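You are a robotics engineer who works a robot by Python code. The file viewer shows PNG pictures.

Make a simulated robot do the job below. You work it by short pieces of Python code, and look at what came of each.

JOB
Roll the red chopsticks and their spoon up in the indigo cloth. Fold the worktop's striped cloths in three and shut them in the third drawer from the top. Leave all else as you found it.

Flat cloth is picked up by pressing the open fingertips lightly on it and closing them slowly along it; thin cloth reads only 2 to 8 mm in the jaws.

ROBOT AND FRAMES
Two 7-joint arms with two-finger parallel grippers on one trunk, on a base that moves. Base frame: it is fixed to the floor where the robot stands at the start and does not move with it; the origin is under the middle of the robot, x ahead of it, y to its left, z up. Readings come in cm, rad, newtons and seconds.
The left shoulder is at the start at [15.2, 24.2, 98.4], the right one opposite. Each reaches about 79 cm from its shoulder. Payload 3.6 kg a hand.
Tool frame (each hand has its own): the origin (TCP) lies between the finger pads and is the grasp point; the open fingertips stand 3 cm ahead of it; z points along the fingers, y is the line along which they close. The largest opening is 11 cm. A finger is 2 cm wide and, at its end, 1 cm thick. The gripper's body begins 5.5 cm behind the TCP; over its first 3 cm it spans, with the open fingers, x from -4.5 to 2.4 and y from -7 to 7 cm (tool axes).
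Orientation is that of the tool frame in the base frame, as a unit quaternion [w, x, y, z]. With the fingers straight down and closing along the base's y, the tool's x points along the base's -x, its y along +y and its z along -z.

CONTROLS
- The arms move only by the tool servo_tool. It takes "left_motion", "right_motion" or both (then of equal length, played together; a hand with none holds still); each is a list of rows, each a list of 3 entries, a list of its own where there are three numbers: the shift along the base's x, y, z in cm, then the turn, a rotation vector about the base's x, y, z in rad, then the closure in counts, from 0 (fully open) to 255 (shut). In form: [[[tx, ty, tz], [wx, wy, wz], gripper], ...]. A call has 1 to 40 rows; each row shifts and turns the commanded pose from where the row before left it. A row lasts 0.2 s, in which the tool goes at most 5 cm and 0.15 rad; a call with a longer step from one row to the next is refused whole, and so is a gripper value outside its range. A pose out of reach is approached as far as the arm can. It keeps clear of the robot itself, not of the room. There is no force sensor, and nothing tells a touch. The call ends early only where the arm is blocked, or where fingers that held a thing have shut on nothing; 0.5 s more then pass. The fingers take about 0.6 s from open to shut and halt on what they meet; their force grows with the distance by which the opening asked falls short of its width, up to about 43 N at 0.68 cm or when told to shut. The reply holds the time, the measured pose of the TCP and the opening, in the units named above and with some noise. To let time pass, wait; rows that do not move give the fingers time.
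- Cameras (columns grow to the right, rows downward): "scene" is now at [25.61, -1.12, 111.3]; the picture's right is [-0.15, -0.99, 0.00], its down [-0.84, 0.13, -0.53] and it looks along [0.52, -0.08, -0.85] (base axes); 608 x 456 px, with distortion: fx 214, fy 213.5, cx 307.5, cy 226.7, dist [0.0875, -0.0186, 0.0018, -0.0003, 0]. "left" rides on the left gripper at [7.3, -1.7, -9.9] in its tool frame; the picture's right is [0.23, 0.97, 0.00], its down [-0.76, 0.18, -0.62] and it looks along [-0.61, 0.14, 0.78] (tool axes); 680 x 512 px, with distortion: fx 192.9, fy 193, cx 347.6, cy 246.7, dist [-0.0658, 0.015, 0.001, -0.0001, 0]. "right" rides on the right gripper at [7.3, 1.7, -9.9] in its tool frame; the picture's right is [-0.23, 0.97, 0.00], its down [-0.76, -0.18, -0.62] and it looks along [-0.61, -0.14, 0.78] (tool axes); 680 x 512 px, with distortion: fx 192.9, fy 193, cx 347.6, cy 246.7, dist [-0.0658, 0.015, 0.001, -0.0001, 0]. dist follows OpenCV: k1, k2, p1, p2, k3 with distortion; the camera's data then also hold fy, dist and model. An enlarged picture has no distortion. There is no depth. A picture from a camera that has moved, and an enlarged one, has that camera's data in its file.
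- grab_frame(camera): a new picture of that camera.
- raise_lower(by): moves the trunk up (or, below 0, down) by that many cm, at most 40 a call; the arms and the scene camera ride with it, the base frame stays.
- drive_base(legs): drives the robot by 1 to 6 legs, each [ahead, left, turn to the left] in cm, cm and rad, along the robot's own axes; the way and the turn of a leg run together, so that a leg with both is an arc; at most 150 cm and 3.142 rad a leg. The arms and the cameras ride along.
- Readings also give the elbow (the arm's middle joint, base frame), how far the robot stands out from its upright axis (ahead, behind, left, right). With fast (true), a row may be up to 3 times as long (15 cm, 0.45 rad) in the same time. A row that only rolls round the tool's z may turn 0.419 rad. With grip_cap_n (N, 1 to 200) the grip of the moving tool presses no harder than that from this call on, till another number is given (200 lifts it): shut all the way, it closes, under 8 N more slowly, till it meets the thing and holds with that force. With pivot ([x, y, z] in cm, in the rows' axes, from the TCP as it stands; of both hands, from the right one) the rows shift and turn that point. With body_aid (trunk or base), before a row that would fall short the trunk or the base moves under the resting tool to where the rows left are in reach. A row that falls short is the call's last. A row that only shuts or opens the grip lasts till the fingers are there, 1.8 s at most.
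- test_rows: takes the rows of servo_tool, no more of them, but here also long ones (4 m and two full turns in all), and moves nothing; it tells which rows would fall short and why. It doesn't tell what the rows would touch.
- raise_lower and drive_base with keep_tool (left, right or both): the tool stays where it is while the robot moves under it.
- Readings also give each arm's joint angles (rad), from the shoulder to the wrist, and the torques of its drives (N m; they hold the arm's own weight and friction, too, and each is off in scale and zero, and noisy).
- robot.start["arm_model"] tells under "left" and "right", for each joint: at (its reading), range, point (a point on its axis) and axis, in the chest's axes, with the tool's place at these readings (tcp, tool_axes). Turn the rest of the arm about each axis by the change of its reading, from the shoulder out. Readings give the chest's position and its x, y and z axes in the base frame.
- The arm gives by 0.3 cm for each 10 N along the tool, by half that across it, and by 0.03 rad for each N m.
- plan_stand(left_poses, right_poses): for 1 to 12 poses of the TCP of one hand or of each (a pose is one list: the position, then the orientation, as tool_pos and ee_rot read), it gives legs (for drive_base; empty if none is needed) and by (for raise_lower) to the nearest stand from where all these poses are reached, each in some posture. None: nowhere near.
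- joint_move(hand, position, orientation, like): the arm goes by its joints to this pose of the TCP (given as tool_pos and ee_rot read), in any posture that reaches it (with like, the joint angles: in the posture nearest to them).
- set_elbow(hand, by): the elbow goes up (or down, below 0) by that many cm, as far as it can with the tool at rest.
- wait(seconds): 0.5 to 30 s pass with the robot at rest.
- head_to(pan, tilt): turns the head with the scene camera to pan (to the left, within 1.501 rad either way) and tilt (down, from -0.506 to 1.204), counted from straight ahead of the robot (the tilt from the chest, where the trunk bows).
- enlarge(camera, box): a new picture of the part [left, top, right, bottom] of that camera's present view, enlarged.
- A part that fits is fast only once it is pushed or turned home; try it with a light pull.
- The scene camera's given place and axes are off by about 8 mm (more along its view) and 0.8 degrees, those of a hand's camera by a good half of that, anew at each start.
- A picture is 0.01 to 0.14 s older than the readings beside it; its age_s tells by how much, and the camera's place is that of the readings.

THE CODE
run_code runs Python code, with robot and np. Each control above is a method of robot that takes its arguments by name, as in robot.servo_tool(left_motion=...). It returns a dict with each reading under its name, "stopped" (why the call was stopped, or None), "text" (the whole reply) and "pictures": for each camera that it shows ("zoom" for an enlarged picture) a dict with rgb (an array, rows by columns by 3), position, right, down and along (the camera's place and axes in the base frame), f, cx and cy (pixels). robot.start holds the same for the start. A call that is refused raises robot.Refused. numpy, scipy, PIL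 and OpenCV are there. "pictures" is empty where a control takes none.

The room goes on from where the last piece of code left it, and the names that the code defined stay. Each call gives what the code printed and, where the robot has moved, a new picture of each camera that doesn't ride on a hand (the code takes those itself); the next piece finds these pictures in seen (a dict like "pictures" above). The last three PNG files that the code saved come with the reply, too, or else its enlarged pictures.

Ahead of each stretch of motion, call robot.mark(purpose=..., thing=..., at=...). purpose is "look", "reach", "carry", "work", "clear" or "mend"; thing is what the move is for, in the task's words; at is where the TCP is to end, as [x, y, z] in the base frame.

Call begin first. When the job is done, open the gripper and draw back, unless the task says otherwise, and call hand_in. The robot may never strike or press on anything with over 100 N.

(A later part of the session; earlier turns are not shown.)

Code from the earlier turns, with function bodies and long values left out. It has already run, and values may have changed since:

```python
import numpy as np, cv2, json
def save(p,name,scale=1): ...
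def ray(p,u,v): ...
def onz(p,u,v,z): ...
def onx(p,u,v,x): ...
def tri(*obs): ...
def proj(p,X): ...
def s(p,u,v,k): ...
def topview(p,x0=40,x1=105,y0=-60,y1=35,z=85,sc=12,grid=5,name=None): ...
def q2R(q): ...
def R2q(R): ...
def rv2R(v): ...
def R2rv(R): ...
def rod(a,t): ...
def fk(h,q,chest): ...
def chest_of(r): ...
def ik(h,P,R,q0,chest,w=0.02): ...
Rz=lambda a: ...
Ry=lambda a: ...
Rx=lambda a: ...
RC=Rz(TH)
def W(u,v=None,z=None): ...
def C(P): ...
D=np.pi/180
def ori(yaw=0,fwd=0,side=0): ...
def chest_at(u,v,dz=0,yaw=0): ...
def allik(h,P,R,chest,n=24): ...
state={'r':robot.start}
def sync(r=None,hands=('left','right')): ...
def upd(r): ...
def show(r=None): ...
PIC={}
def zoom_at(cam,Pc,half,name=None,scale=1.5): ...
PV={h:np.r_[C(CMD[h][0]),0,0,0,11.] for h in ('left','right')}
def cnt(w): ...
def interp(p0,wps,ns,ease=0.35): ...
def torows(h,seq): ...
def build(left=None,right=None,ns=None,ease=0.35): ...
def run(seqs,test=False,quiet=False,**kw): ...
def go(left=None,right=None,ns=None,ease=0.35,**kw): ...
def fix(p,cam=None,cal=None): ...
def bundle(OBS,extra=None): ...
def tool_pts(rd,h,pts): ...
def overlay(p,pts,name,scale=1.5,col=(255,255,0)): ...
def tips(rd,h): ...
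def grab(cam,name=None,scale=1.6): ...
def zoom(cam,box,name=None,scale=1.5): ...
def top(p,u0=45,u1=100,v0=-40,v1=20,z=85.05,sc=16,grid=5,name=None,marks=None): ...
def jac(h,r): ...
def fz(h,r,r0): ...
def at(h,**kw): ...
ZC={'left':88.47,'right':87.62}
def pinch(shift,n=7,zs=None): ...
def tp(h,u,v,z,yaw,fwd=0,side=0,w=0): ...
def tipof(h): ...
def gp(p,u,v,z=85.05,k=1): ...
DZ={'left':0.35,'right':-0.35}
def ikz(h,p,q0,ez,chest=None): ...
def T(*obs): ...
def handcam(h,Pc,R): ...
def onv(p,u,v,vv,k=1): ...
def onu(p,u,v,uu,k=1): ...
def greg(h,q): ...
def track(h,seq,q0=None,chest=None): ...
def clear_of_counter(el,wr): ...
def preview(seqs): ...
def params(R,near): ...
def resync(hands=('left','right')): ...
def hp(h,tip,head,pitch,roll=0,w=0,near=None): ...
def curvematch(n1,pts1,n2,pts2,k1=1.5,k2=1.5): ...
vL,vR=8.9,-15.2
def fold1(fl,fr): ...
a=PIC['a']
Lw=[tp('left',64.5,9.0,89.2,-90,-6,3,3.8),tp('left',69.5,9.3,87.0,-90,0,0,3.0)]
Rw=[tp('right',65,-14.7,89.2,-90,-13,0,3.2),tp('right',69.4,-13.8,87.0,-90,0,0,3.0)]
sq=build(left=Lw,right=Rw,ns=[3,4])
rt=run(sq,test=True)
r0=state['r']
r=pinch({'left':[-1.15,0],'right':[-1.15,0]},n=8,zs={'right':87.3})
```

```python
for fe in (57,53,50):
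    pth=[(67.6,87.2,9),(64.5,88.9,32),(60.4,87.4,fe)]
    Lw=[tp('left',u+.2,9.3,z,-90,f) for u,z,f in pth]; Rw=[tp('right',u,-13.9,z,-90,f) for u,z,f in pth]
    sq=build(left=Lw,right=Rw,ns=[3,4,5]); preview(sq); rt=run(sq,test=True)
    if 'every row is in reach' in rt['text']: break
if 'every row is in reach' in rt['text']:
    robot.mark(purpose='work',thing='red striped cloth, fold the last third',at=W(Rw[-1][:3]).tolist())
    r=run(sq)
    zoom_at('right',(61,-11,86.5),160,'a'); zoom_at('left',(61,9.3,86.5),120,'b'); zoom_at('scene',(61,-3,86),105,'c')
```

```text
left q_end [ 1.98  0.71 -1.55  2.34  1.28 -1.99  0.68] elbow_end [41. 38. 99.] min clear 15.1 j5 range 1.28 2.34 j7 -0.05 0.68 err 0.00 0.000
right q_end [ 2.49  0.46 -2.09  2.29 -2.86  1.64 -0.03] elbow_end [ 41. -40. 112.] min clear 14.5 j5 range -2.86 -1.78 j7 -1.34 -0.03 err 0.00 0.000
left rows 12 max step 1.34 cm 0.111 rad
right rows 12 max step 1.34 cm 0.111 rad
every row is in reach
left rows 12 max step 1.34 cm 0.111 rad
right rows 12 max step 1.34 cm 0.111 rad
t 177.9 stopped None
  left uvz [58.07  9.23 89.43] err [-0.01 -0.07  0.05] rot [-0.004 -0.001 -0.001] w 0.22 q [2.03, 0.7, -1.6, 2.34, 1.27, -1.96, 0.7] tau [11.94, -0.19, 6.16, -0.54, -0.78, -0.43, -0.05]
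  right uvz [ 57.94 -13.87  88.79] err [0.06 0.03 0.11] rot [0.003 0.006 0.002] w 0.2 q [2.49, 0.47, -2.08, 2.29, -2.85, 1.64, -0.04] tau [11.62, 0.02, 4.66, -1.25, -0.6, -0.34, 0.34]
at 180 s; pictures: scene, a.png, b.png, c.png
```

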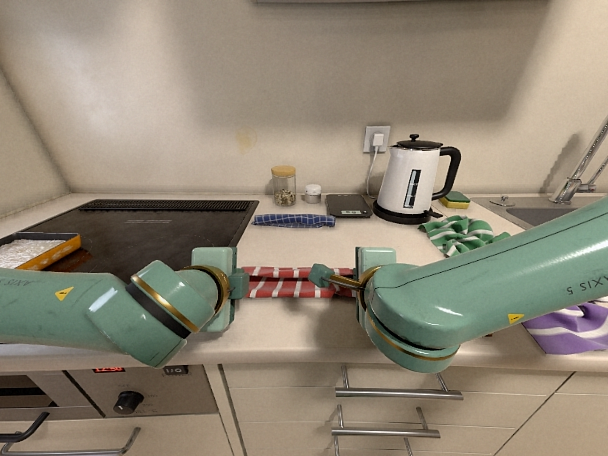

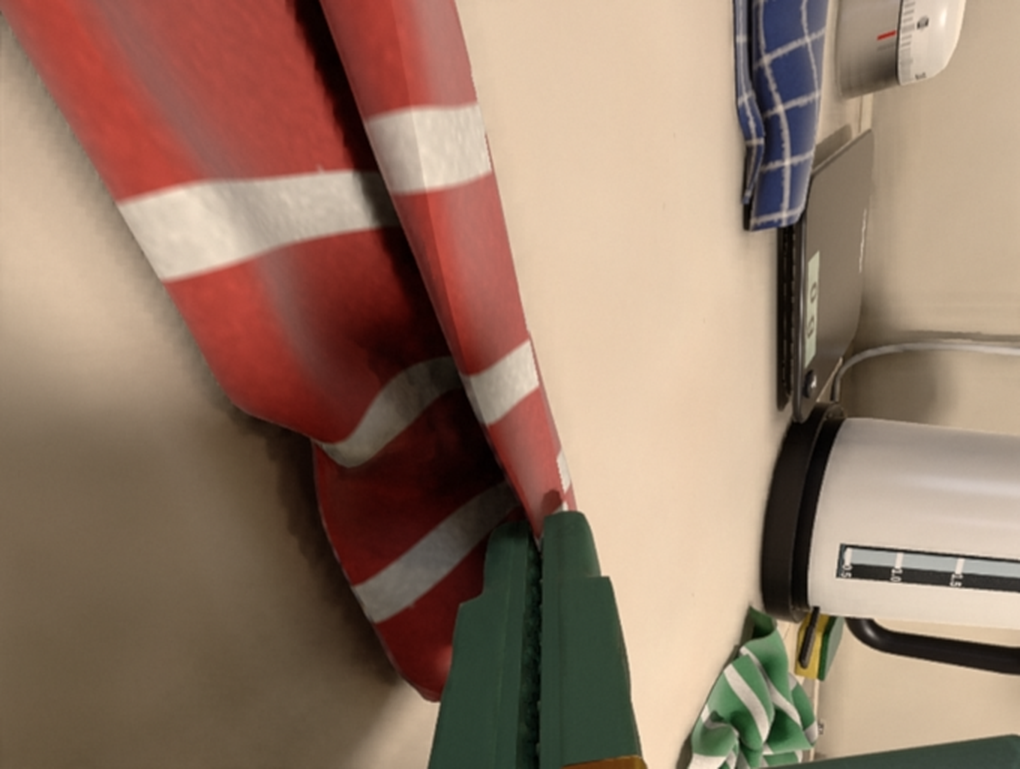

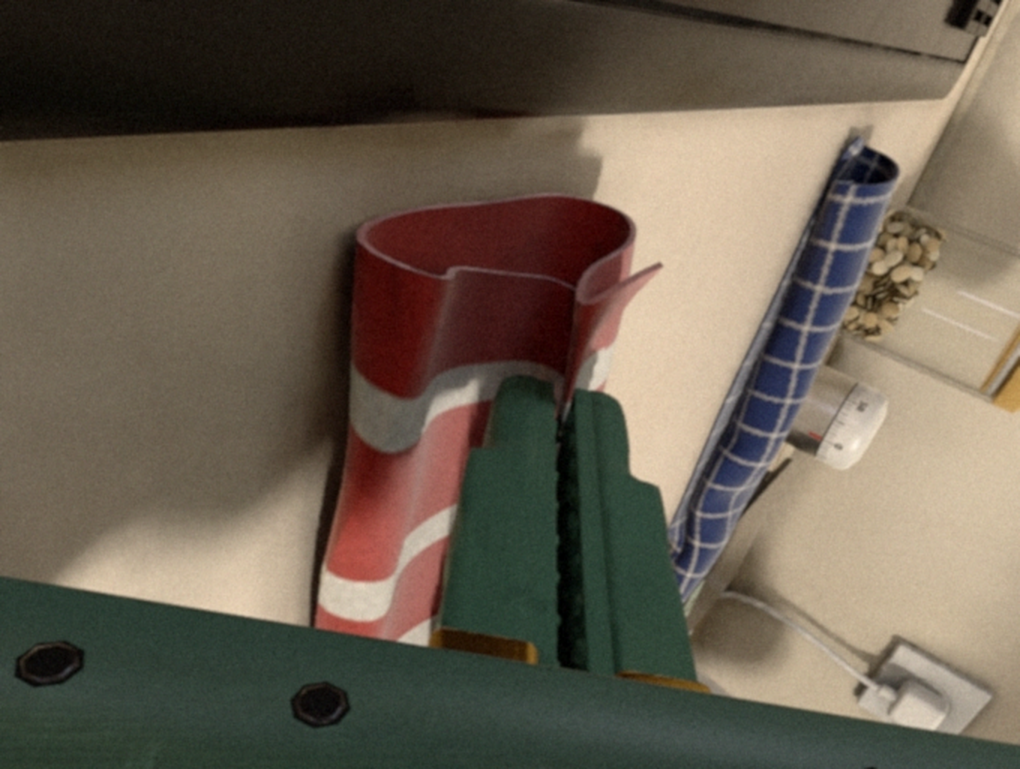

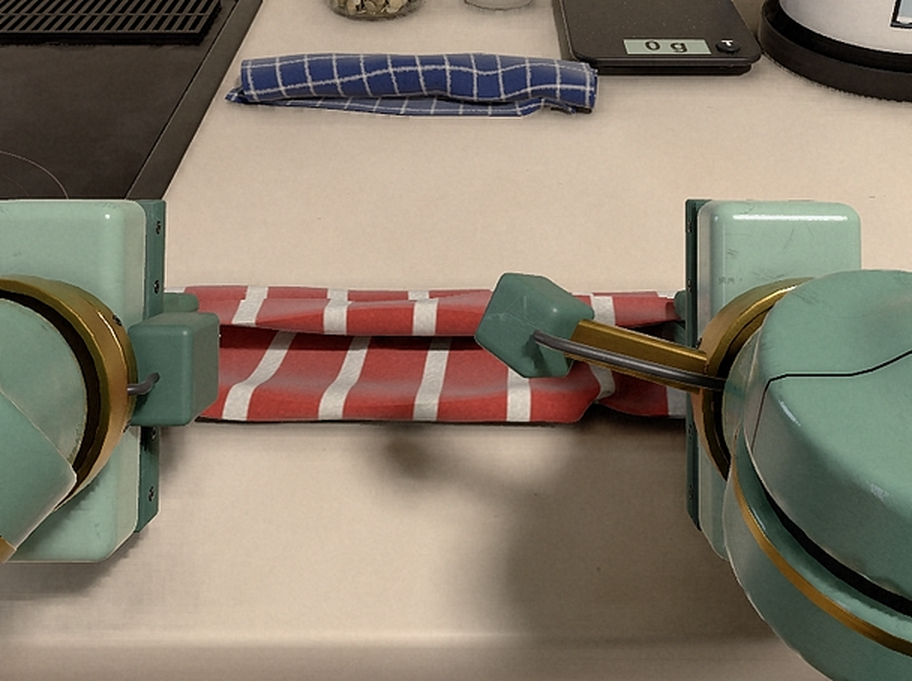

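```python
robot.mark(purpose='clear',thing='red striped cloth',at=W(52,-14,96).tolist())
c_,s_=np.cos(57*D),np.sin(57*D)
Lw=[tp('left',60.6+1.4*c_-.5,9.3,87.4+1.4*s_,-90,56,0,3.2)]; Rw=[tp('right',60.4+1.4*c_-.5,-13.9,87.4+1.4*s_,-90,56,0,3.2)]
r=go(left=Lw,right=Rw,ns=[3],ease=1,quiet=True)
zoom_at('left',(61,9.3,86.5),120,'b'); zoom_at('scene',(61,-3,86),105,'c')
Lw=[tp('left',57.6,9.6,90.3,-90,50,0,3.2),tp('left',56,10.5,93,-90,25,0,3.6)]; Rw=[tp('right',57.4,-14.2,90.3,-90,50,0,3.2),tp('right',55,-15,93,-90,25,0,3.6)]
sq=build(left=Lw,right=Rw,ns=[3,5]); preview(sq); rt=run(sq,test=True)
if 'every row is in reach' in rt['text']:
    r=run(sq)
    zoom_at('right',(61,-10,86),190,'a'); zoom_at('left',(61,7,86),130,'b'); zoom_at('scene',(61,-3,86),105,'c')
```

```text
left q_end [ 2.31  0.7  -1.47  2.06  2.21 -2.01  0.46] elbow_end [ 39.  38. 108.] min clear 17.4 j5 range 1.40 2.21 j7 0.46 0.72 err 0.00 0.000
right q_end [ 2.58  0.58 -1.79  2.06 -1.99  1.67 -0.62] elbow_end [ 38. -43. 114.] min clear 16.8 j5 range -2.75 -1.99 j7 -0.62 -0.09 err 0.00 0.000
left rows 8 max step 1.55 cm 0.110 rad
right rows 8 max step 1.50 cm 0.110 rad
every row is in reach
left rows 8 max step 1.55 cm 0.110 rad
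right rows 8 max step 1.50 cm 0.110 rad
t 183.6 stopped None
  left uvz [54.71 10.45 96.12] err [-0.02 -0.05  0.05] rot [-0.005 -0.005  0.007] w 3.52 q [2.31, 0.7, -1.48, 2.07, 2.2, -2.0, 0.46] tau [12.25, -0.7, 5.86, -2.12, -0.49, -0.16, -0.01]
  right uvz [ 53.81 -14.97  95.46] err [0.08 0.03 0.09] rot [-0.    -0.003  0.002] w 3.52 q [2.59, 0.58, -1.8, 2.06, -1.98, 1.66, -0.62] tau [11.23, -0.65, 4.7, -1.97, -0.44, -0.51, 0.41]
at 184 s; pictures: scene, a.png, b.png, c.png
```

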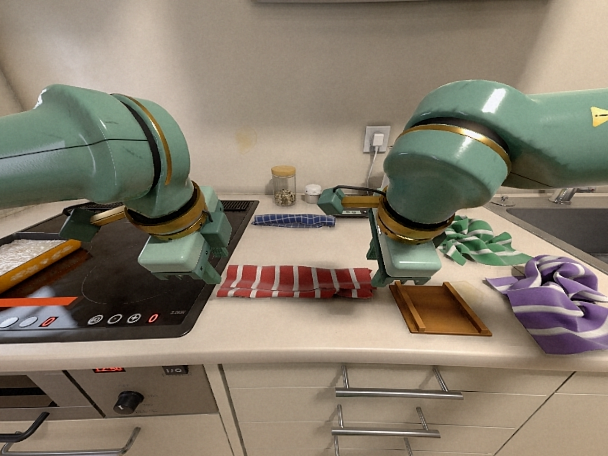

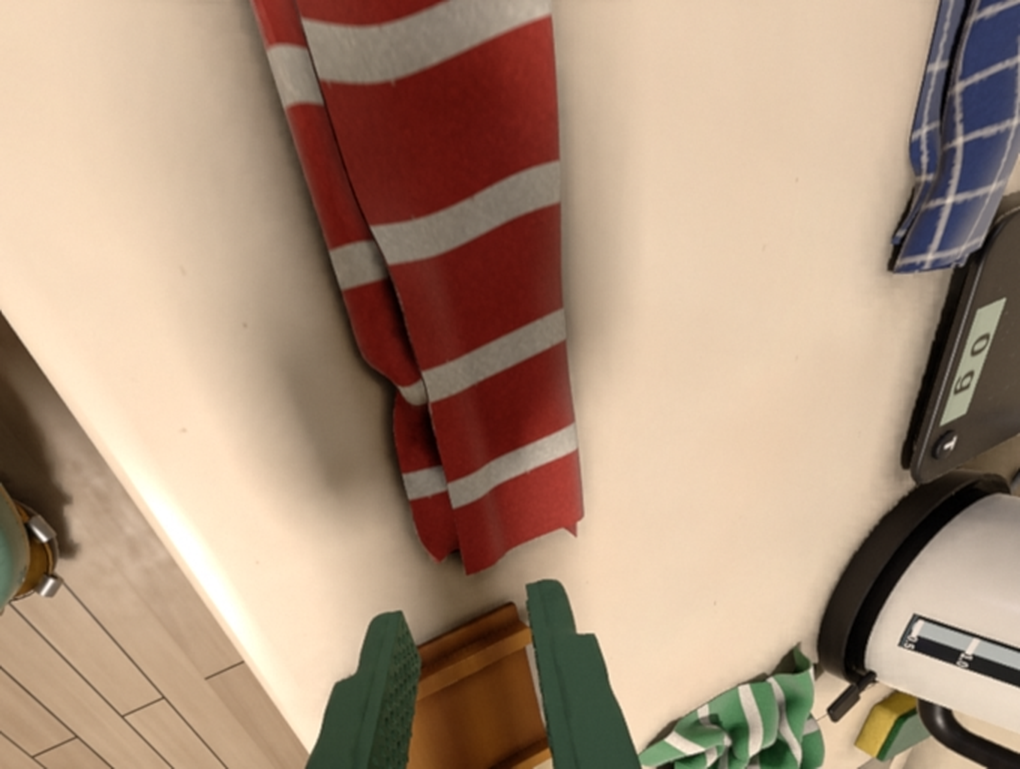

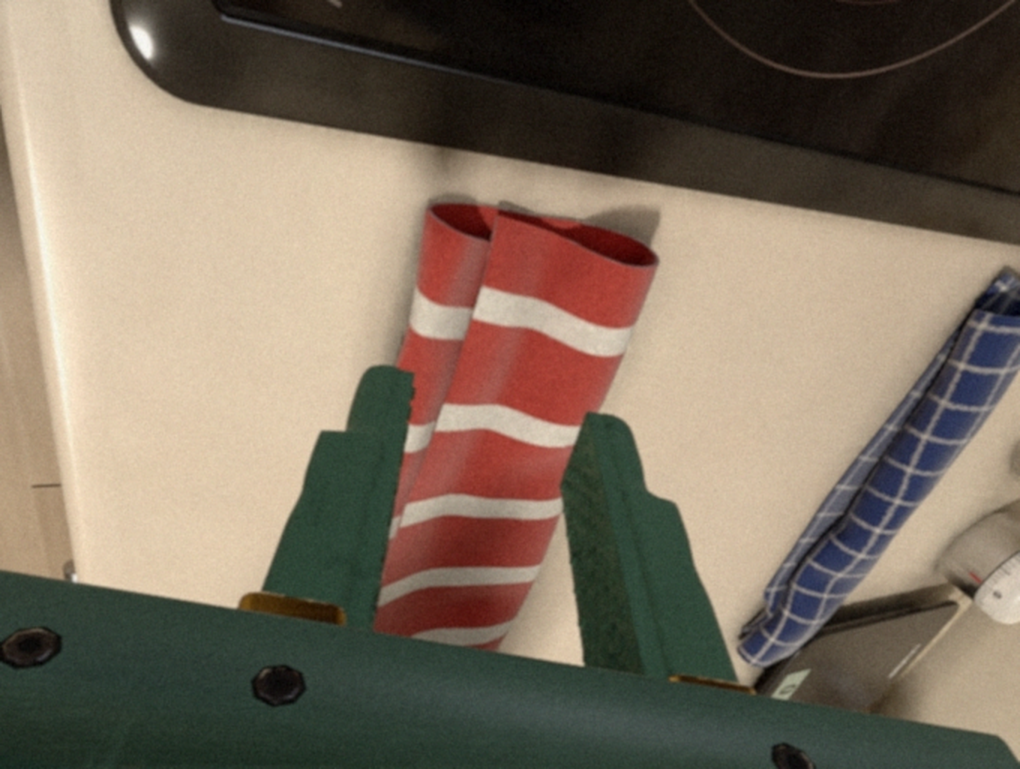

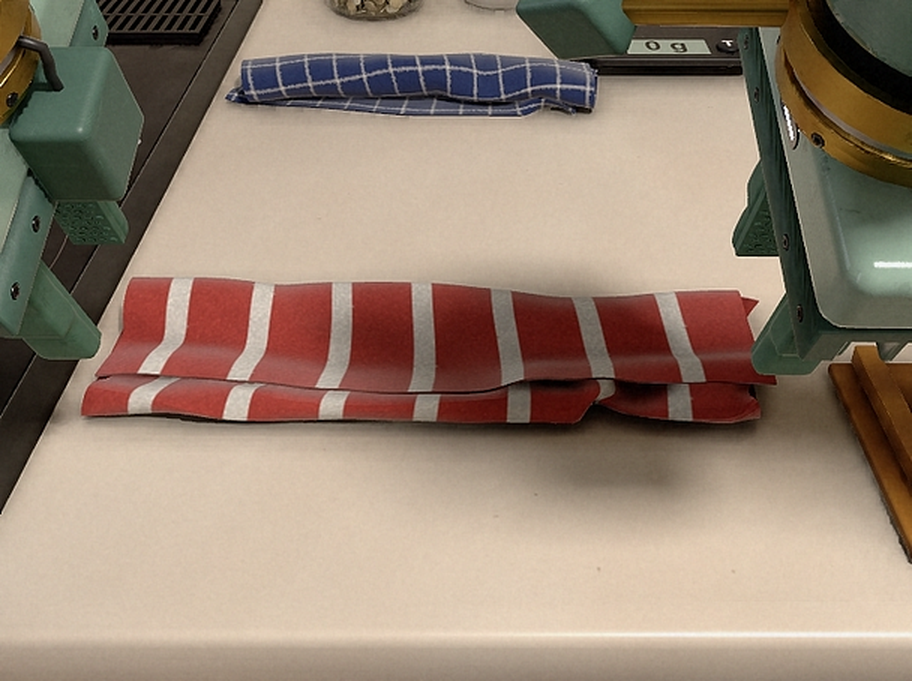

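```python
k=1.5
print('hem L corner',T(('b',499,203,k),('c',96,375,k)))
print('hem s7',T(('b',481,287,k),('c',139,374,k)),'s6',T(('b',441,405,k),('c',227,378,k)),'s5',T(('b',405,500,k),('c',317,387,k)))
print('hem R corner',T(('a',467,574,k),('c',777,384,k)))
print('hem s1',T(('a',453,508,k),('c',706,383,k)),'s2',T(('a',428,402,k),('c',613,379,k)),'s3',T(('a',386,265,k),('c',525,380,k)),'s4',T(('a',318,80,k),('c',432,391,k)))
a,b,c=PIC['a'],PIC['b'],PIC['c']
print('crease1',[gp(b,*p_,85.8,k) for p_ in[(428,212),(410,320)]],[gp(a,*p_,85.7,k) for p_ in[(275,70),(335,265),(393,420),(405,490),(432,555)]])
print('crease2',[gp(b,*p_,86.2,k) for p_ in[(657,258),(625,345),(575,440),(545,550)]],[gp(a,*p_,86.2,k) for p_ in[(551,10),(560,180),(565,325),(577,440),(582,515)]])
```

```text
hem L corner (array([59.4 , 12.98, 84.98]), [0.09, 0.09])
hem s7 (array([59.04, 10.77, 85.54]), [0.01, 0.01]) s6 (array([58.58,  6.77, 85.68]), [0.05, 0.05]) s5 (array([58.1 ,  2.77, 85.59]), [0.09, 0.09])
hem R corner (array([ 57.23, -16.75,  86.77]), [0.1, 0.1])
hem s1 (array([ 57.43, -13.85,  86.66]), [0.06, 0.06]) s2 (array([57.5 , -9.95, 86.82]), [0.02, 0.02]) s3 (array([57.28, -6.2 , 86.98]), [0.04, 0.04]) s4 (array([56.96, -2.36, 86.64]), [0.01, 0.01])
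crease1 [array([56.81, 12.77, 85.8 ]), array([56.85,  9.72, 85.8 ])] [array([56.2 , -1.82, 85.7 ]), array([56.12, -5.76, 85.7 ]), array([ 56.39, -10.28,  85.7 ]), array([ 56.  , -12.74,  85.7 ]), array([ 56.24, -15.68,  85.7 ])]
crease2 [array([64.65, 12.39, 86.2 ]), array([64.69,  9.41, 86.2 ]), array([64.05,  5.57, 86.2 ]), array([6.458e+01, 8.000e-02, 8.620e+01])] [array([64.26, -1.83, 86.2 ]), array([64.04, -5.3 , 86.2 ]), array([63.68, -9.18, 86.2 ]), array([ 63.7 , -13.29,  86.2 ]), array([ 63.56, -16.59,  86.2 ])]
at 184 s; pictures: none, as the robot has not moved
```

```python
robot.mark(purpose='reach',thing='third drawer handle',at=W(45.3,-24.7,49.6).tolist())
r=upd(robot.drive_base(legs=[[-5.5,0,0]])); resync(); print(r['robot x, y, heading'],C([*r['robot x, y, heading'][:2],0]))
r=upd(robot.head_to(pan=-0.1,tilt=1.0))
DZ0=dict(DZ)
zt=C(ori(-90,60,25)[:,2]); bar=np.array([46.65,-23.5,48.7])
def rp(P,o,w): return np.r_[np.array(P)-3*C(ori(*o)[:,2]),o,w]
Rw=[rp((39,-23,88),(-90,28,12),3.5),rp((36,-26,66),(-90,45,22),3.5),rp(bar-zt*4.5,(-90,60,25),3.5)]
sq=build(right=Rw,ns=[5,6,6]); preview(sq); rt=run(sq,test=True)
seq2=interp(Rw[-1],[rp(bar+zt*1.4,(-90,60,25),3.5),rp(bar+zt*1.4-[31,0,0],(-90,60,25),3.5)],[3,14])
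allseq={'right':np.r_[sq['right'],seq2]}; preview(allseq); run(allseq,test=True)
print([ (o[1].round(0).tolist(),o[0].round(2).tolist()) for o in track('right',allseq['right'])[::6]])
zoom_at('scene',(46.7,-19,49),70,'hs')
```

```text
[-4.71, -4.75, 0.164] [-5.41446905 -3.92811977  0.        ]
right q_end [-0.02  0.62 -0.36  1.82 -2.59  0.12 -1.56] elbow_end [  2. -45.  74.] min clear 18.2 j5 range -2.86 -1.91 j7 -1.58 -0.46 err 2.01 0.379
right rows 17 max step 4.62 cm 0.067 rad
right hand would fall short: row 4, 5, 6, 7, 8, 9, 10, 11, 12, 13, 14 (row 4: joint 4 at its end (1 is at the shoulder); short by 1.1 cm and 0.017 rad; another posture of the arm reaches the last pose; with body_aid the robot looks for a place from which the rows are in reach)
right q_end [-0.65  0.54 -0.38  1.8  -2.62 -0.52 -1.55] elbow_end [-12. -43.  82.] min clear 16.8 j5 range -2.86 -1.91 j7 -1.60 -0.46 err 2.01 0.379
right rows 34 max step 4.62 cm 0.067 rad
right hand would fall short: row 4, 5, 6, 7, 8, 9, 10, 11, 12, 13, 14, 25, 26, 27, 28, 29, 30, 31, 32, 33, 34 (row 4: joint 4 at its end (1 is at the shoulder); short by 1.1 cm and 0.017 rad; another posture of the arm reaches the last pose; with body_aid the robot looks for a place from which the rows are in reach)
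[([32.0, -45.0, 114.0], [2.59, 0.65, -1.79, 2.14, -1.98, 1.65, -0.59]), ([20.0, -58.0, 98.0], [1.83, 1.32, -1.26, 2.51, -1.96, 1.54, -0.96]), ([-4.0, -46.0, 77.0], [-0.31, 0.61, -0.07, 2.32, -2.81, 0.65, -1.54]), ([6.0, -44.0, 71.0], [0.13, 0.56, -0.45, 1.67, -2.58, 0.12, -1.57]), ([-0.0, -43.0, 73.0], [-0.09, 0.53, -0.39, 1.77, -2.62, 0.04, -1.6]), ([-10.0, -43.0, 80.0], [-0.56, 0.54, -0.36, 1.84, -2.62, -0.37, -1.58])]
at 186 s; pictures: scene, hs.png
```

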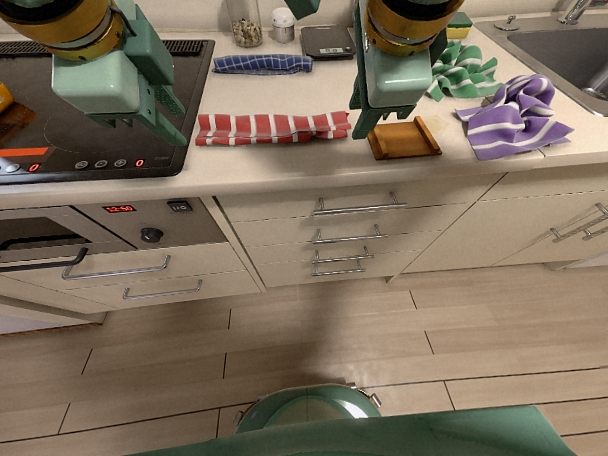

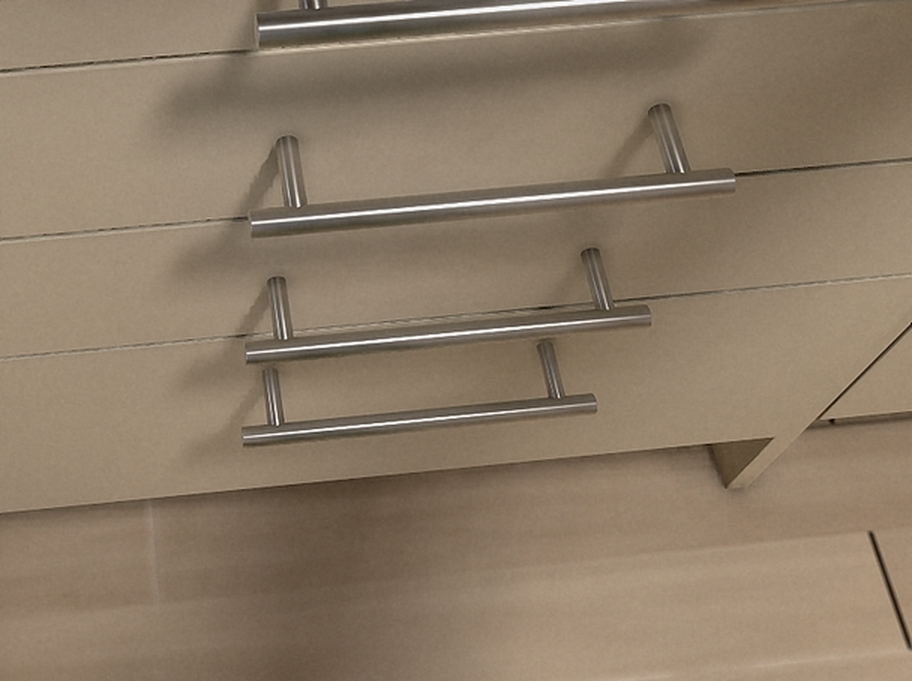

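```python
show()
grab('scene','s_now')
```

```text
t 186.3 stopped None
  left uvz [49.23 10.44 96.15] err [-0.04 -0.    0.04] rot [-0.    -0.003 -0.   ] w 3.52 q [2.31, 0.7, -1.48, 2.06, 2.21, -2.0, 0.46] tau [12.12, -0.76, 6.04, -2.38, -0.43, -0.15, -0.03]
  right uvz [ 48.24 -14.97  95.46] err [-0.04 -0.    0.04] rot [0. 0. 0.] w 3.52 q [2.59, 0.58, -1.8, 2.06, -1.97, 1.66, -0.62] tau [11.57, -1.01, 4.97, -2.13, -0.33, -0.48, 0.39]
at 186 s; pictures: s_now.png
```

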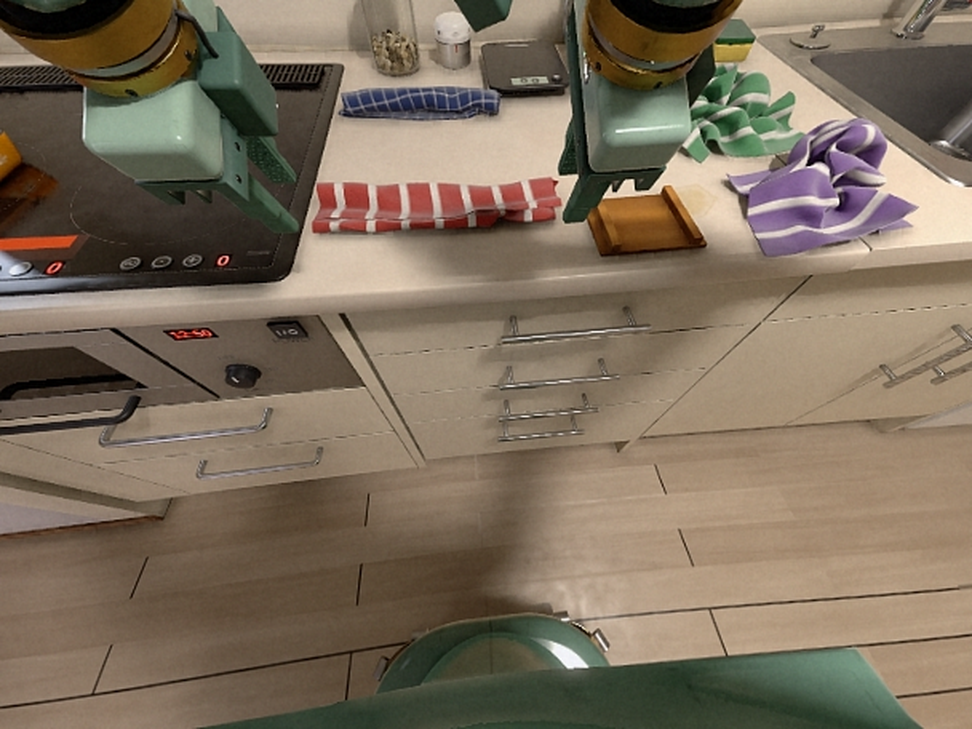

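```python
def handpts(p):
    R=RC.T@ori(*p[3:6]); w=p[6]/2; pts=[]
    for sg in(-1,1):
        for t in np.linspace(0,1,9):
            for x in(-1,1):
                pts.append([x,sg*(w+1+1.3*t),3-8.5*t]); pts.append([x,sg*w,3-8.5*t])
        for z in np.linspace(-5.5,-12,7):
            for x in(-4.5,2.4): pts.append([x,sg*7,z])
        for z in np.linspace(-12,-22,6):
            for x in(-4.5,0,4.5): pts.append([x,sg*4.8,z])
    for y in np.linspace(-7,7,15):
        for x in(-4.5,2.4): pts.append([x,y,-5.5])
    for y in(-4,4):
        for z in(-8,-13): pts.append([9.5,y,z])
    return np.array(pts)@R.T+p[:3]
def clr(p):
    P=handpts(p); d=[np.hypot(P[:,0]-46.65,P[:,2]-z).min()-.6 for z in(74.75,61.5)]
    d.append(np.hypot(np.maximum(47.3-P[:,0],0),np.maximum(np.maximum(P[:,2]-85,81.5-P[:,2]),0)).min())
    m=P[:,2]<82; d.append((50-P[m,0]).min() if m.any() else 9)
    return np.round(d,1)
def barpose(u,v,z,o,w,past=1.3):
    return rp(np.array([u,v,z])+past*C(ori(*o)[:,2]),o,w)
def trial(o0,o1,vb=-22.5,pull=31,test=True):
    g=barpose(46.65,vb,48.7+DZ['right'],o0,3.5); pre=barpose(46.65,vb,48.7+DZ['right'],o0,3.5,past=-3.0)
    s1=interp(PV['right'],[[39.5,-18.5,90,-90,8,4,3.5],[36.5,-21.5,74,-90,10,10,3.5],[37,-23.5,60,-90,36,o0[2]*.8,3.5],pre,g],[4,4,4,3,3])
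    s2=[barpose(46.65-pull*t,vb,48.7+DZ['right'],np.array(o0)+(np.array(o1)-np.array(o0))*max(0,(t*pull-5)/(pull-5)),0) for t in np.arange(1,13)/12]
    s=np.r_[s1,s2]
    print(o0,o1,'clear',np.min([clr(p) for p in s1],0))
    preview({'right':s}); run({'right':s},test=True)
    return s
s=trial((-90,55,20),(-90,30,20))
s=trial((-90,55,35),(-90,55,35))
```

```text
(-90, 55, 20) (-90, 30, 20) clear [4.  3.2 4.4 0.5]
right q_end [-0.75 -0.01  0.06  2.16 -2.6   0.74 -2.4 ] elbow_end [-17. -28.  83.] min clear 15.4 j5 range -2.86 -1.79 j7 -2.47 -0.23 err 0.35 0.166
right rows 30 max step 4.74 cm 0.146 rad
right hand would fall short: row 10, 11, 12, 13, 14, 15, 19, 20, 22, 23, 24, 25, 26, 27, 28, 29, 30 (row 10: joint 4, 5 at its end (1 is at the shoulder); short by 0.3 cm and 0.017 rad; another posture of the arm reaches the last pose; with body_aid the robot looks for a place from which the rows are in reach)
(-90, 55, 35) (-90, 55, 35) clear [3.9 3.  4.4 0.4]
right q_end [-0.57  0.69 -0.47  1.81 -2.74 -0.45 -1.33] elbow_end [ -9. -47.  82.] min clear 14.5 j5 range -2.86 -1.79 j7 -1.33 -0.22 err 0.06 0.025
right rows 30 max step 4.74 cm 0.171 rad
right hand would fall short: row 11, 12, 13, 14, 15, 16, 17 (row 11: joint 5 at its end (1 is at the shoulder); short by 3.1 cm and 0.157 rad; another posture of the arm reaches the last pose; with body_aid the robot looks for a place from which the rows are in reach)
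at 186 s; pictures: scene
```

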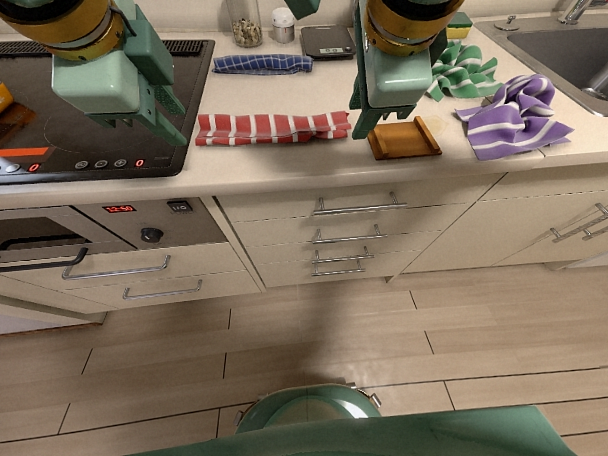

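```python
import re
def path(o0,o1,vb=-22.5,pull=31,mid=None):
    g=barpose(46.65,vb,48.7+DZ['right'],o0,3.5); pre=barpose(46.65,vb,48.7+DZ['right'],o0,3.5,past=-3.0)
    s1=interp(PV['right'],mid or [[39.5,-17,90,-90,8,0,3.5],[37.5,-18.5,74,-90,8,o0[2]*.3,3.5],[38,-21,60,-90,32,o0[2]*.7,3.5],pre,g],[4,4,4,3,3])
    s2=[barpose(46.65-pull*t,vb,48.7+DZ['right'],np.array(o0)+(np.array(o1)-np.array(o0))*max(0,(t*pull-5)/(pull-5)),0) for t in np.arange(1,13)/12]
    return np.r_[s1,s2]
def short(seqs):
    r=robot.test_rows(**{h+'_motion':torows(h,s) for h,s in seqs.items()}); return r['text'][:230]
for o0,o1 in [((-90,50,0),(-90,30,0)),((-90,50,0),(-90,30,20)),((-90,50,-15),(-90,30,-15)),((-90,50,-15),(-90,30,15)),((-90,46,10),(-90,28,30)),((-90,50,-25),(-90,30,0))]:
    s=path(o0,o1); print(o0,o1,np.min([clr(p) for p in s[:18]],0)); preview({'right':s}); print('   ',short({'right':s}))
```

```text
(-90, 50, 0) (-90, 30, 0) [3.3 2.5 3.5 0.6]
right q_end [ 1.44  0.08 -2.57  2.13 -2.86  1.72  0.49] elbow_end [ 36. -29.  81.] min clear 8.0 j5 range -2.86 -1.80 j7 -0.63 0.49 err 1.68 0.615
    right hand would fall short: row 11, 12, 13, 14, 15, 19, 20, 22, 24, 26, 27, 28, 29, 30 (row 11: joint 5 at its end (1 is at the shoulder); short by 1.8 cm and 0.07 rad; another posture of the arm reaches the last pose; with body_
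(-90, 50, 0) (-90, 30, 20) [3.3 2.5 3.5 0.6]
right q_end [-0.75 -0.04  0.08  2.16 -2.59  0.76 -2.44] elbow_end [-17. -27.  83.] min clear 8.0 j5 range -2.86 -1.80 j7 -2.44 0.43 err 1.35 0.663
    right hand would fall short: row 11, 12, 13, 14, 15, 19, 20, 21, 22, 23, 24, 25, 26, 27, 28, 29, 30 (row 11: joint 5 at its end (1 is at the shoulder); short by 1.8 cm and 0.07 rad; another posture of the arm reaches the last pose
(-90, 50, -15) (-90, 30, -15) [3.1 2.5 3.5 0.4]
right q_end [ 1.37 -0.02 -2.57  2.04 -2.86  1.94  0.52] elbow_end [ 35. -26.  79.] min clear 8.1 j5 range -2.86 -1.80 j7 -0.63 0.52 err 1.27 0.443
    right hand would fall short: row 12, 13, 14, 15, 19, 20, 23, 26, 28, 30 (row 12: joint 3, 5 at its end (1 is at the shoulder); short by 3.1 cm and 0.122 rad; no clear posture reaches the last pose from here; it does with the base 
(-90, 50, -15) (-90, 30, 15) [3.1 2.5 3.5 0.4]
right q_end [-0.77  0.05 -0.04  2.18 -2.86  0.61 -2.06] elbow_end [-17. -30.  83.] min clear 8.1 j5 range -2.86 -1.80 j7 -2.06 0.44 err 1.58 0.730
    right hand would fall short: row 12, 13, 14, 15, 19, 20, 21, 22, 23, 24, 25, 26, 27, 28, 29, 30 (row 12: joint 3, 5 at its end (1 is at the shoulder); short by 3.1 cm and 0.122 rad; another posture of the arm reaches the last pose
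(-90, 46, 10) (-90, 28, 30) [3.1 1.9 3.5 0.4]
right q_end [-0.66 -0.13  0.25  2.11 -2.47  1.14 -2.78] elbow_end [-15. -25.  80.] min clear 12.1 j5 range -2.86 -1.80 j7 -2.78 0.35 err 0.55 0.276
    right hand would fall short: row 11, 12, 13, 14, 15, 19, 20, 21, 22, 23, 24, 25, 26, 27, 28, 29, 30 (row 11: joint 5 at its end (1 is at the shoulder); short by 2.5 cm and 0.105 rad; another posture of the arm reaches the last pos
(-90, 50, -25) (-90, 30, 0) [3.  2.5 3.4 0.4]
right q_end [ 1.44  0.08 -2.57  2.13 -2.86  1.72  0.49] elbow_end [ 36. -29.  81.] min clear 8.4 j5 range -2.86 -1.80 j7 -0.63 0.49 err 1.68 0.615
    right hand would fall short: row 12, 13, 14, 15, 17, 19, 20, 21, 22, 23, 24, 25, 26, 27, 28, 29, 30 (row 12: joint 3, 5 at its end (1 is at the shoulder); short by 1.5 cm and 0.07 rad; another posture of the arm reaches the last p
at 186 s; pictures: scene
```

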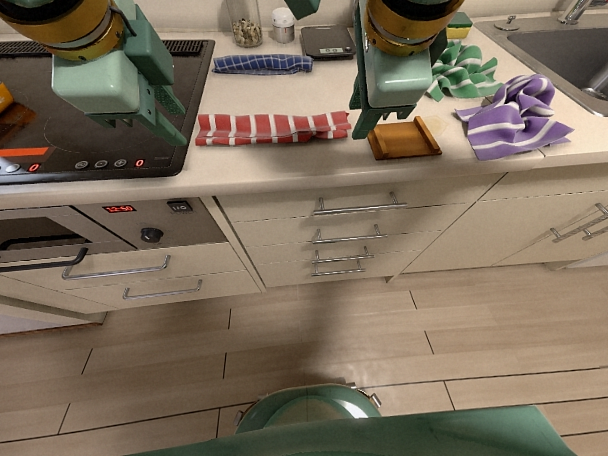

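```python
import time
t0=time.time(); res=[]
rg=np.random.default_rng(1)
for i in range(400):
    o0=(-90,rg.uniform(50,62),rg.uniform(20,42))
    m1=[39.5,rg.uniform(-19,-15),90,-90,rg.uniform(4,14),rg.uniform(0,18),3.5]
    m2=[rg.uniform(36,40),rg.uniform(-24,-15),75,-90,rg.uniform(8,32),rg.uniform(8,40),3.5]
    m3=[rg.uniform(37,41),rg.uniform(-24,-17),61,-90,rg.uniform(28,55),rg.uniform(15,45),3.5]
    s=path(o0,o0,mid=[m1,m2,m3])
    rows=torows('right',s)
    if max(np.linalg.norm(x[1]) for x in rows)>0.165: continue
    c=np.min([clr(p) for p in s[:18]],0)
    if c[:3].min()<1.8: continue
    tx=robot.test_rows(right_motion=rows)['text']
    n=len(re.findall(r'\d+',tx.split('(')[0])) if 'short' in tx.split('(')[0] else 0
    res.append((n,np.round(o0),np.round(m1),np.round(m2),np.round(m3),tx[:150]))
    if time.time()-t0>100: break
res.sort(key=lambda x:x[0]); print(len(res),time.time()-t0)
for x in res[:10]: print(x)
```

```text
Traceback (most recent call last):
  File "code82", line 9, in <module>
    s=path(o0,o0,mid=[m1,m2,m3])
  File "code81", line 4, in path
    s1=interp(PV['right'],mid or [[39.5,-17,90,-90,8,0,3.5],[37.5,-18.5,74,-90,8,o0[2]*.3,3.5],[38,-21,60,-90,32,o0[2]*.7,3.5],pre,g],[4,4,4,3,3])
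  File "code9", line 8, in interp
    if len(t)>2: d=PchipInterpolator(t,Y).derivative()(t)
                   ~~~~~~~~~~~~~~~~~^^^^^
ValueError: The length of `y` along `axis`=0 doesn't match the length of `x`
at 186 s; pictures: none, as the robot has not moved
```

```python
def path(o0,o1,mid,vb=-22.5,pull=31,ns=(4,4,4,3,3)):
    g=barpose(46.65,vb,48.7+DZ['right'],o0,3.5); pre=barpose(46.65,vb,48.7+DZ['right'],o0,3.5,past=-3.0)
    s1=interp(PV['right'],list(mid)+[pre,g],list(ns))
    s2=[barpose(46.65-pull*t,vb,48.7+DZ['right'],np.array(o0)+(np.array(o1)-np.array(o0))*max(0,(t*pull-5)/(pull-5)),0) for t in np.arange(1,13)/12]
    return np.r_[s1,s2]
t0=time.time(); res=[]
rg=np.random.default_rng(1)
for i in range(3000):
    o0=(-90,rg.uniform(50,62),rg.uniform(20,42))
    m1=[39.5,rg.uniform(-19,-15),90,-90,rg.uniform(4,14),rg.uniform(0,18),3.5]
    m2=[rg.uniform(36,40),rg.uniform(-24,-15),75,-90,rg.uniform(8,32),rg.uniform(8,40),3.5]
    m3=[rg.uniform(37,41),rg.uniform(-24,-17),61,-90,rg.uniform(28,55),rg.uniform(15,45),3.5]
    s=path(o0,o0,[m1,m2,m3])
    rows=torows('right',s)
    if max(np.linalg.norm(x[1]) for x in rows)>0.165: continue
    c=np.min([clr(p) for p in s[:18]],0)
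    if c[:3].min()<1.8: continue
    tx=robot.test_rows(right_motion=rows)['text']
    n=len(re.findall(r'\d+',tx.split('(')[0])) if 'short' in tx.split('(')[0] else 0
    res.append((n,np.round(o0).tolist(),np.round(m1).tolist(),np.round(m2).tolist(),np.round(m3).tolist(),tx[:150]))
    if time.time()-t0>60: break
res.sort(key=lambda x:x[0]); print(len(res),time.time()-t0)
for x in res[:12]: print(x)
```

```text
206 60.13244867324829
(0, [-90.0, 51.0, 34.0], [40.0, -16.0, 90.0, -90.0, 10.0, 5.0, 4.0], [39.0, -19.0, 75.0, -90.0, 20.0, 32.0, 4.0], [38.0, -18.0, 61.0, -90.0, 46.0, 39.0, 4.0], 'every row is in reach')
(0, [-90.0, 51.0, 36.0], [40.0, -16.0, 90.0, -90.0, 10.0, 1.0, 4.0], [38.0, -18.0, 75.0, -90.0, 12.0, 20.0, 4.0], [37.0, -23.0, 61.0, -90.0, 34.0, 27.0, 4.0], 'every row is in reach')
(0, [-90.0, 59.0, 41.0], [40.0, -16.0, 90.0, -90.0, 13.0, 16.0, 4.0], [39.0, -19.0, 75.0, -90.0, 17.0, 24.0, 4.0], [38.0, -23.0, 61.0, -90.0, 41.0, 35.0, 4.0], 'every row is in reach')
(0, [-90.0, 59.0, 34.0], [40.0, -15.0, 90.0, -90.0, 14.0, 4.0, 4.0], [37.0, -16.0, 75.0, -90.0, 11.0, 32.0, 4.0], [38.0, -23.0, 61.0, -90.0, 40.0, 36.0, 4.0], 'every row is in reach')
(0, [-90.0, 52.0, 30.0], [40.0, -17.0, 90.0, -90.0, 8.0, 16.0, 4.0], [38.0, -24.0, 75.0, -90.0, 13.0, 26.0, 4.0], [40.0, -18.0, 61.0, -90.0, 39.0, 36.0, 4.0], 'every row is in reach')
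(0, [-90.0, 55.0, 25.0], [40.0, -18.0, 90.0, -90.0, 6.0, 3.0, 4.0], [36.0, -24.0, 75.0, -90.0, 10.0, 28.0, 4.0], [37.0, -23.0, 61.0, -90.0, 38.0, 33.0, 4.0], 'every row is in reach')
(0, [-90.0, 50.0, 25.0], [40.0, -19.0, 90.0, -90.0, 6.0, 13.0, 4.0], [37.0, -19.0, 75.0, -90.0, 14.0, 36.0, 4.0], [37.0, -20.0, 61.0, -90.0, 43.0, 38.0, 4.0], 'every row is in reach')
(0, [-90.0, 58.0, 26.0], [40.0, -15.0, 90.0, -90.0, 10.0, 0.0, 4.0], [38.0, -22.0, 75.0, -90.0, 16.0, 21.0, 4.0], [37.0, -24.0, 61.0, -90.0, 41.0, 37.0, 4.0], 'every row is in reach')
(0, [-90.0, 53.0, 29.0], [40.0, -16.0, 90.0, -90.0, 5.0, 16.0, 4.0], [38.0, -24.0, 75.0, -90.0, 13.0, 37.0, 4.0], [40.0, -17.0, 61.0, -90.0, 42.0, 36.0, 4.0], 'every row is in reach')
(0, [-90.0, 51.0, 25.0], [40.0, -16.0, 90.0, -90.0, 5.0, 4.0, 4.0], [39.0, -16.0, 75.0, -90.0, 19.0, 29.0, 4.0], [38.0, -20.0, 61.0, -90.0, 41.0, 36.0, 4.0], 'every row is in reach')
(0, [-90.0, 60.0, 28.0], [40.0, -15.0, 90.0, -90.0, 12.0, 13.0, 4.0], [39.0, -20.0, 75.0, -90.0, 24.0, 36.0, 4.0], [38.0, -18.0, 61.0, -90.0, 49.0, 39.0, 4.0], 'every row is in reach')
(0, [-90.0, 58.0, 31.0], [40.0, -18.0, 90.0, -90.0, 7.0, 9.0, 4.0], [39.0, -15.0, 75.0, -90.0, 20.0, 22.0, 4.0], [39.0, -18.0, 61.0, -90.0, 44.0, 42.0, 4.0], 'every row is in reach')
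at 186 s; pictures: scene
```

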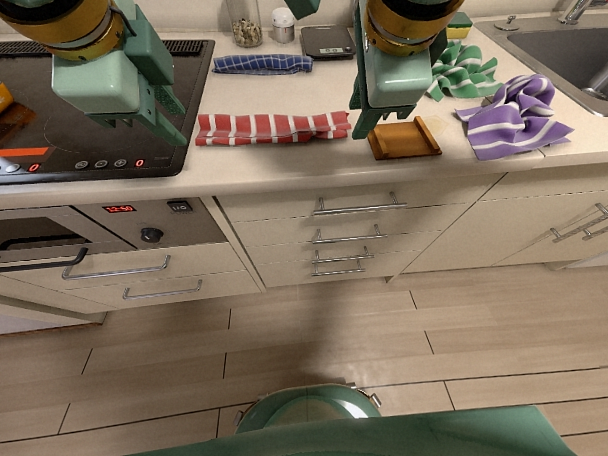

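```python
O0=(-90,54,32)
mid=[[39.5,-17,90,-90,10,10,3.5],[38,-21,75,-90,16,26,3.5],[38,-23,61,-90,39,32,3.5]]
s=path(O0,O0,mid,vb=-22)
print(np.min([clr(p) for p in s[:15]],0), short({'right':s}), max(np.linalg.norm(x[1]) for x in torows('right',s)), max(np.linalg.norm(x[0]) for x in torows('right',s)))
pre=barpose(46.65,-22,48.7+DZ['right'],O0,3.5,past=-3.0)
s1=interp(PV['right'],mid+[pre],[4,4,4,4])
print(np.min([clr(p) for p in s1],0), short({'right':s1}), max(np.linalg.norm(x[1]) for x in torows('right',s1)), max(np.linalg.norm(x[0]) for x in torows('right',s1)))
ok='every row' in short({'right':s1})
if ok:
    robot.mark(purpose='reach',thing='handle of the third drawer',at=W(pre[:3]).tolist())
    r=run({'right':s1})
    grab('right','h3a'); grab('scene','h3s')
```

```text
[2.8 2.8 3.2 3.4] every row is in reach 0.12160264224103026 4.4628840966352685
[2.8 2.5 3.2 3.4] every row is in reach 0.12245126418293933 4.4628840966352685
right rows 16 max step 4.46 cm 0.122 rad
t 190.5 stopped None
  left uvz [49.23 10.45 96.15] err [-0.04  0.01  0.04] rot [-0.    -0.003 -0.   ] w 3.52 q [2.32, 0.7, -1.48, 2.06, 2.21, -2.01, 0.46] tau [11.92, -0.84, 5.94, -2.58, -0.53, -0.09, -0.06]
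  right uvz [ 42.52 -25.19  51.41] err [-0.01 -0.01  0.07] rot [ 0.001 -0.001 -0.005] w 3.52 q [0.22, 0.79, -0.65, 1.76, -2.57, 0.1, -1.29] tau [3.65, 5.35, 2.65, 5.42, 0.02, -0.89, 0.41]
at 190 s; pictures: scene, h3a.png, h3s.png
```

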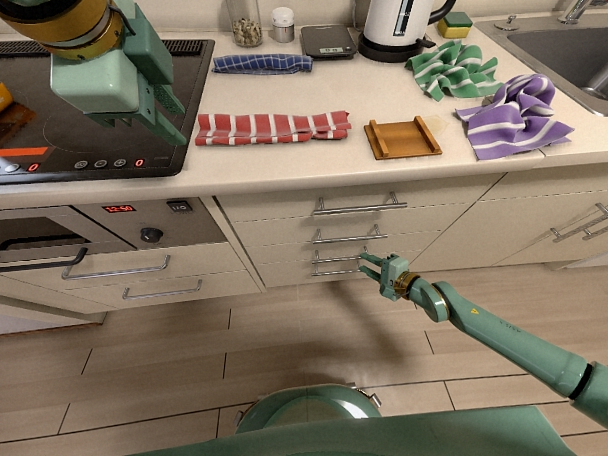

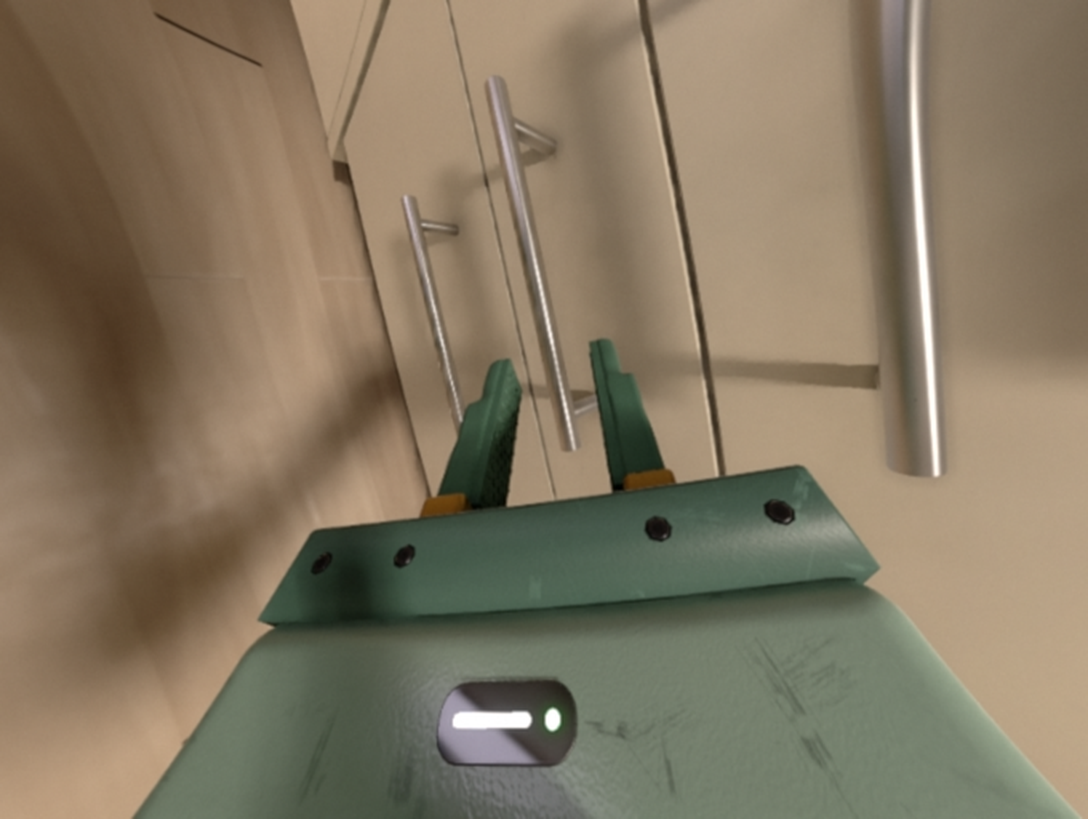

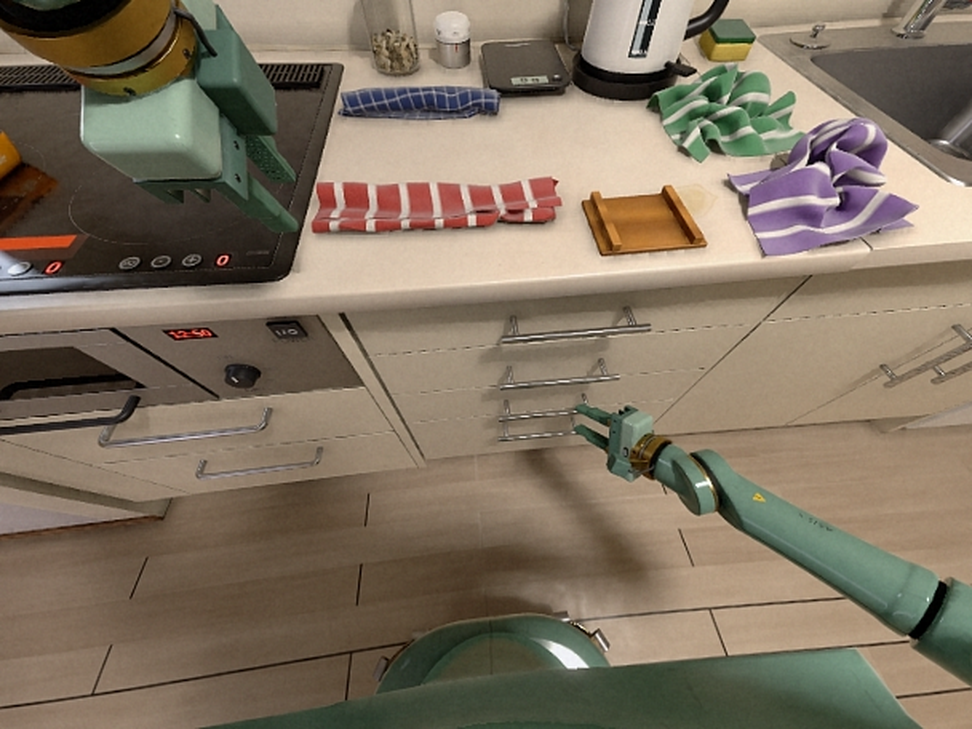

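```python
print(T(('h3a',495,78,1.6),('hs',247,352,1.5)))
print(T(('h3a',569,448,1.6),('hs',650,315,1.5)))
print(onv(PIC['h3a'],495,78,-8.9,1.6),onv(PIC['h3a'],569,448,-28.7,1.6), onv(PIC['h3a'],555,147,-11.2,1.6))
print('handle2 end',onv(PIC['h3a'],917,470,-28.7,1.6))
r=state['r']; print('tips',C(tips(r,'right')).round(1))
overlay(PIC['h3a'],np.r_[tips(r,'right'),[W([46.65,v,48.7]) for v in np.linspace(-8.9,-28.7,8)]],'ov.png',1.6)
```

```text
(array([46.13, -8.77, 48.95]), [0.35, 0.35])
(array([ 47.29, -29.14,  47.12]), [0.2, 0.2])
[45.6 -8.9 49. ] [ 46.7 -28.7  47.7] [ 49.3 -11.2  49.1]
handle2 end [ 46.4 -28.7  61.7]
Traceback (most recent call last):
  File "code85", line 5, in <module>
    r=state['r']; print('tips',C(tips(r,'right')).round(1))
                               ~^^^^^^^^^^^^^^^^^
  File "code7", line 7, in C
    def C(P): return RC.T@np.array(P,float)
                     ~~~~^~~~~~~~~~~~~~~~~~
ValueError: matmul: Input operand 1 has a mismatch in its core dimension 0, with gufunc signature (n?,k),(k,m?)->(n?,m?) (size 8 is different from 3)
at 190 s; pictures: none, as the robot has not moved
```

```python
p=grab('right','h3b',scale=0)
r=state['r']
overlay(p,np.r_[tips(r,'right'),[W([46.65,v,48.7]) for v in np.linspace(-8.9,-28.7,8)],[W([46.65,v,61.5]) for v in np.linspace(-8.9,-28.7,8)],[W([46.65,v,36.5]) for v in np.linspace(-8.9,-28.7,8)]],'ov.png',1.6)
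zoom('scene',[290,190,430,295],'hs2')
```

```text
at 190 s; pictures: ov.png, hs2.png
```

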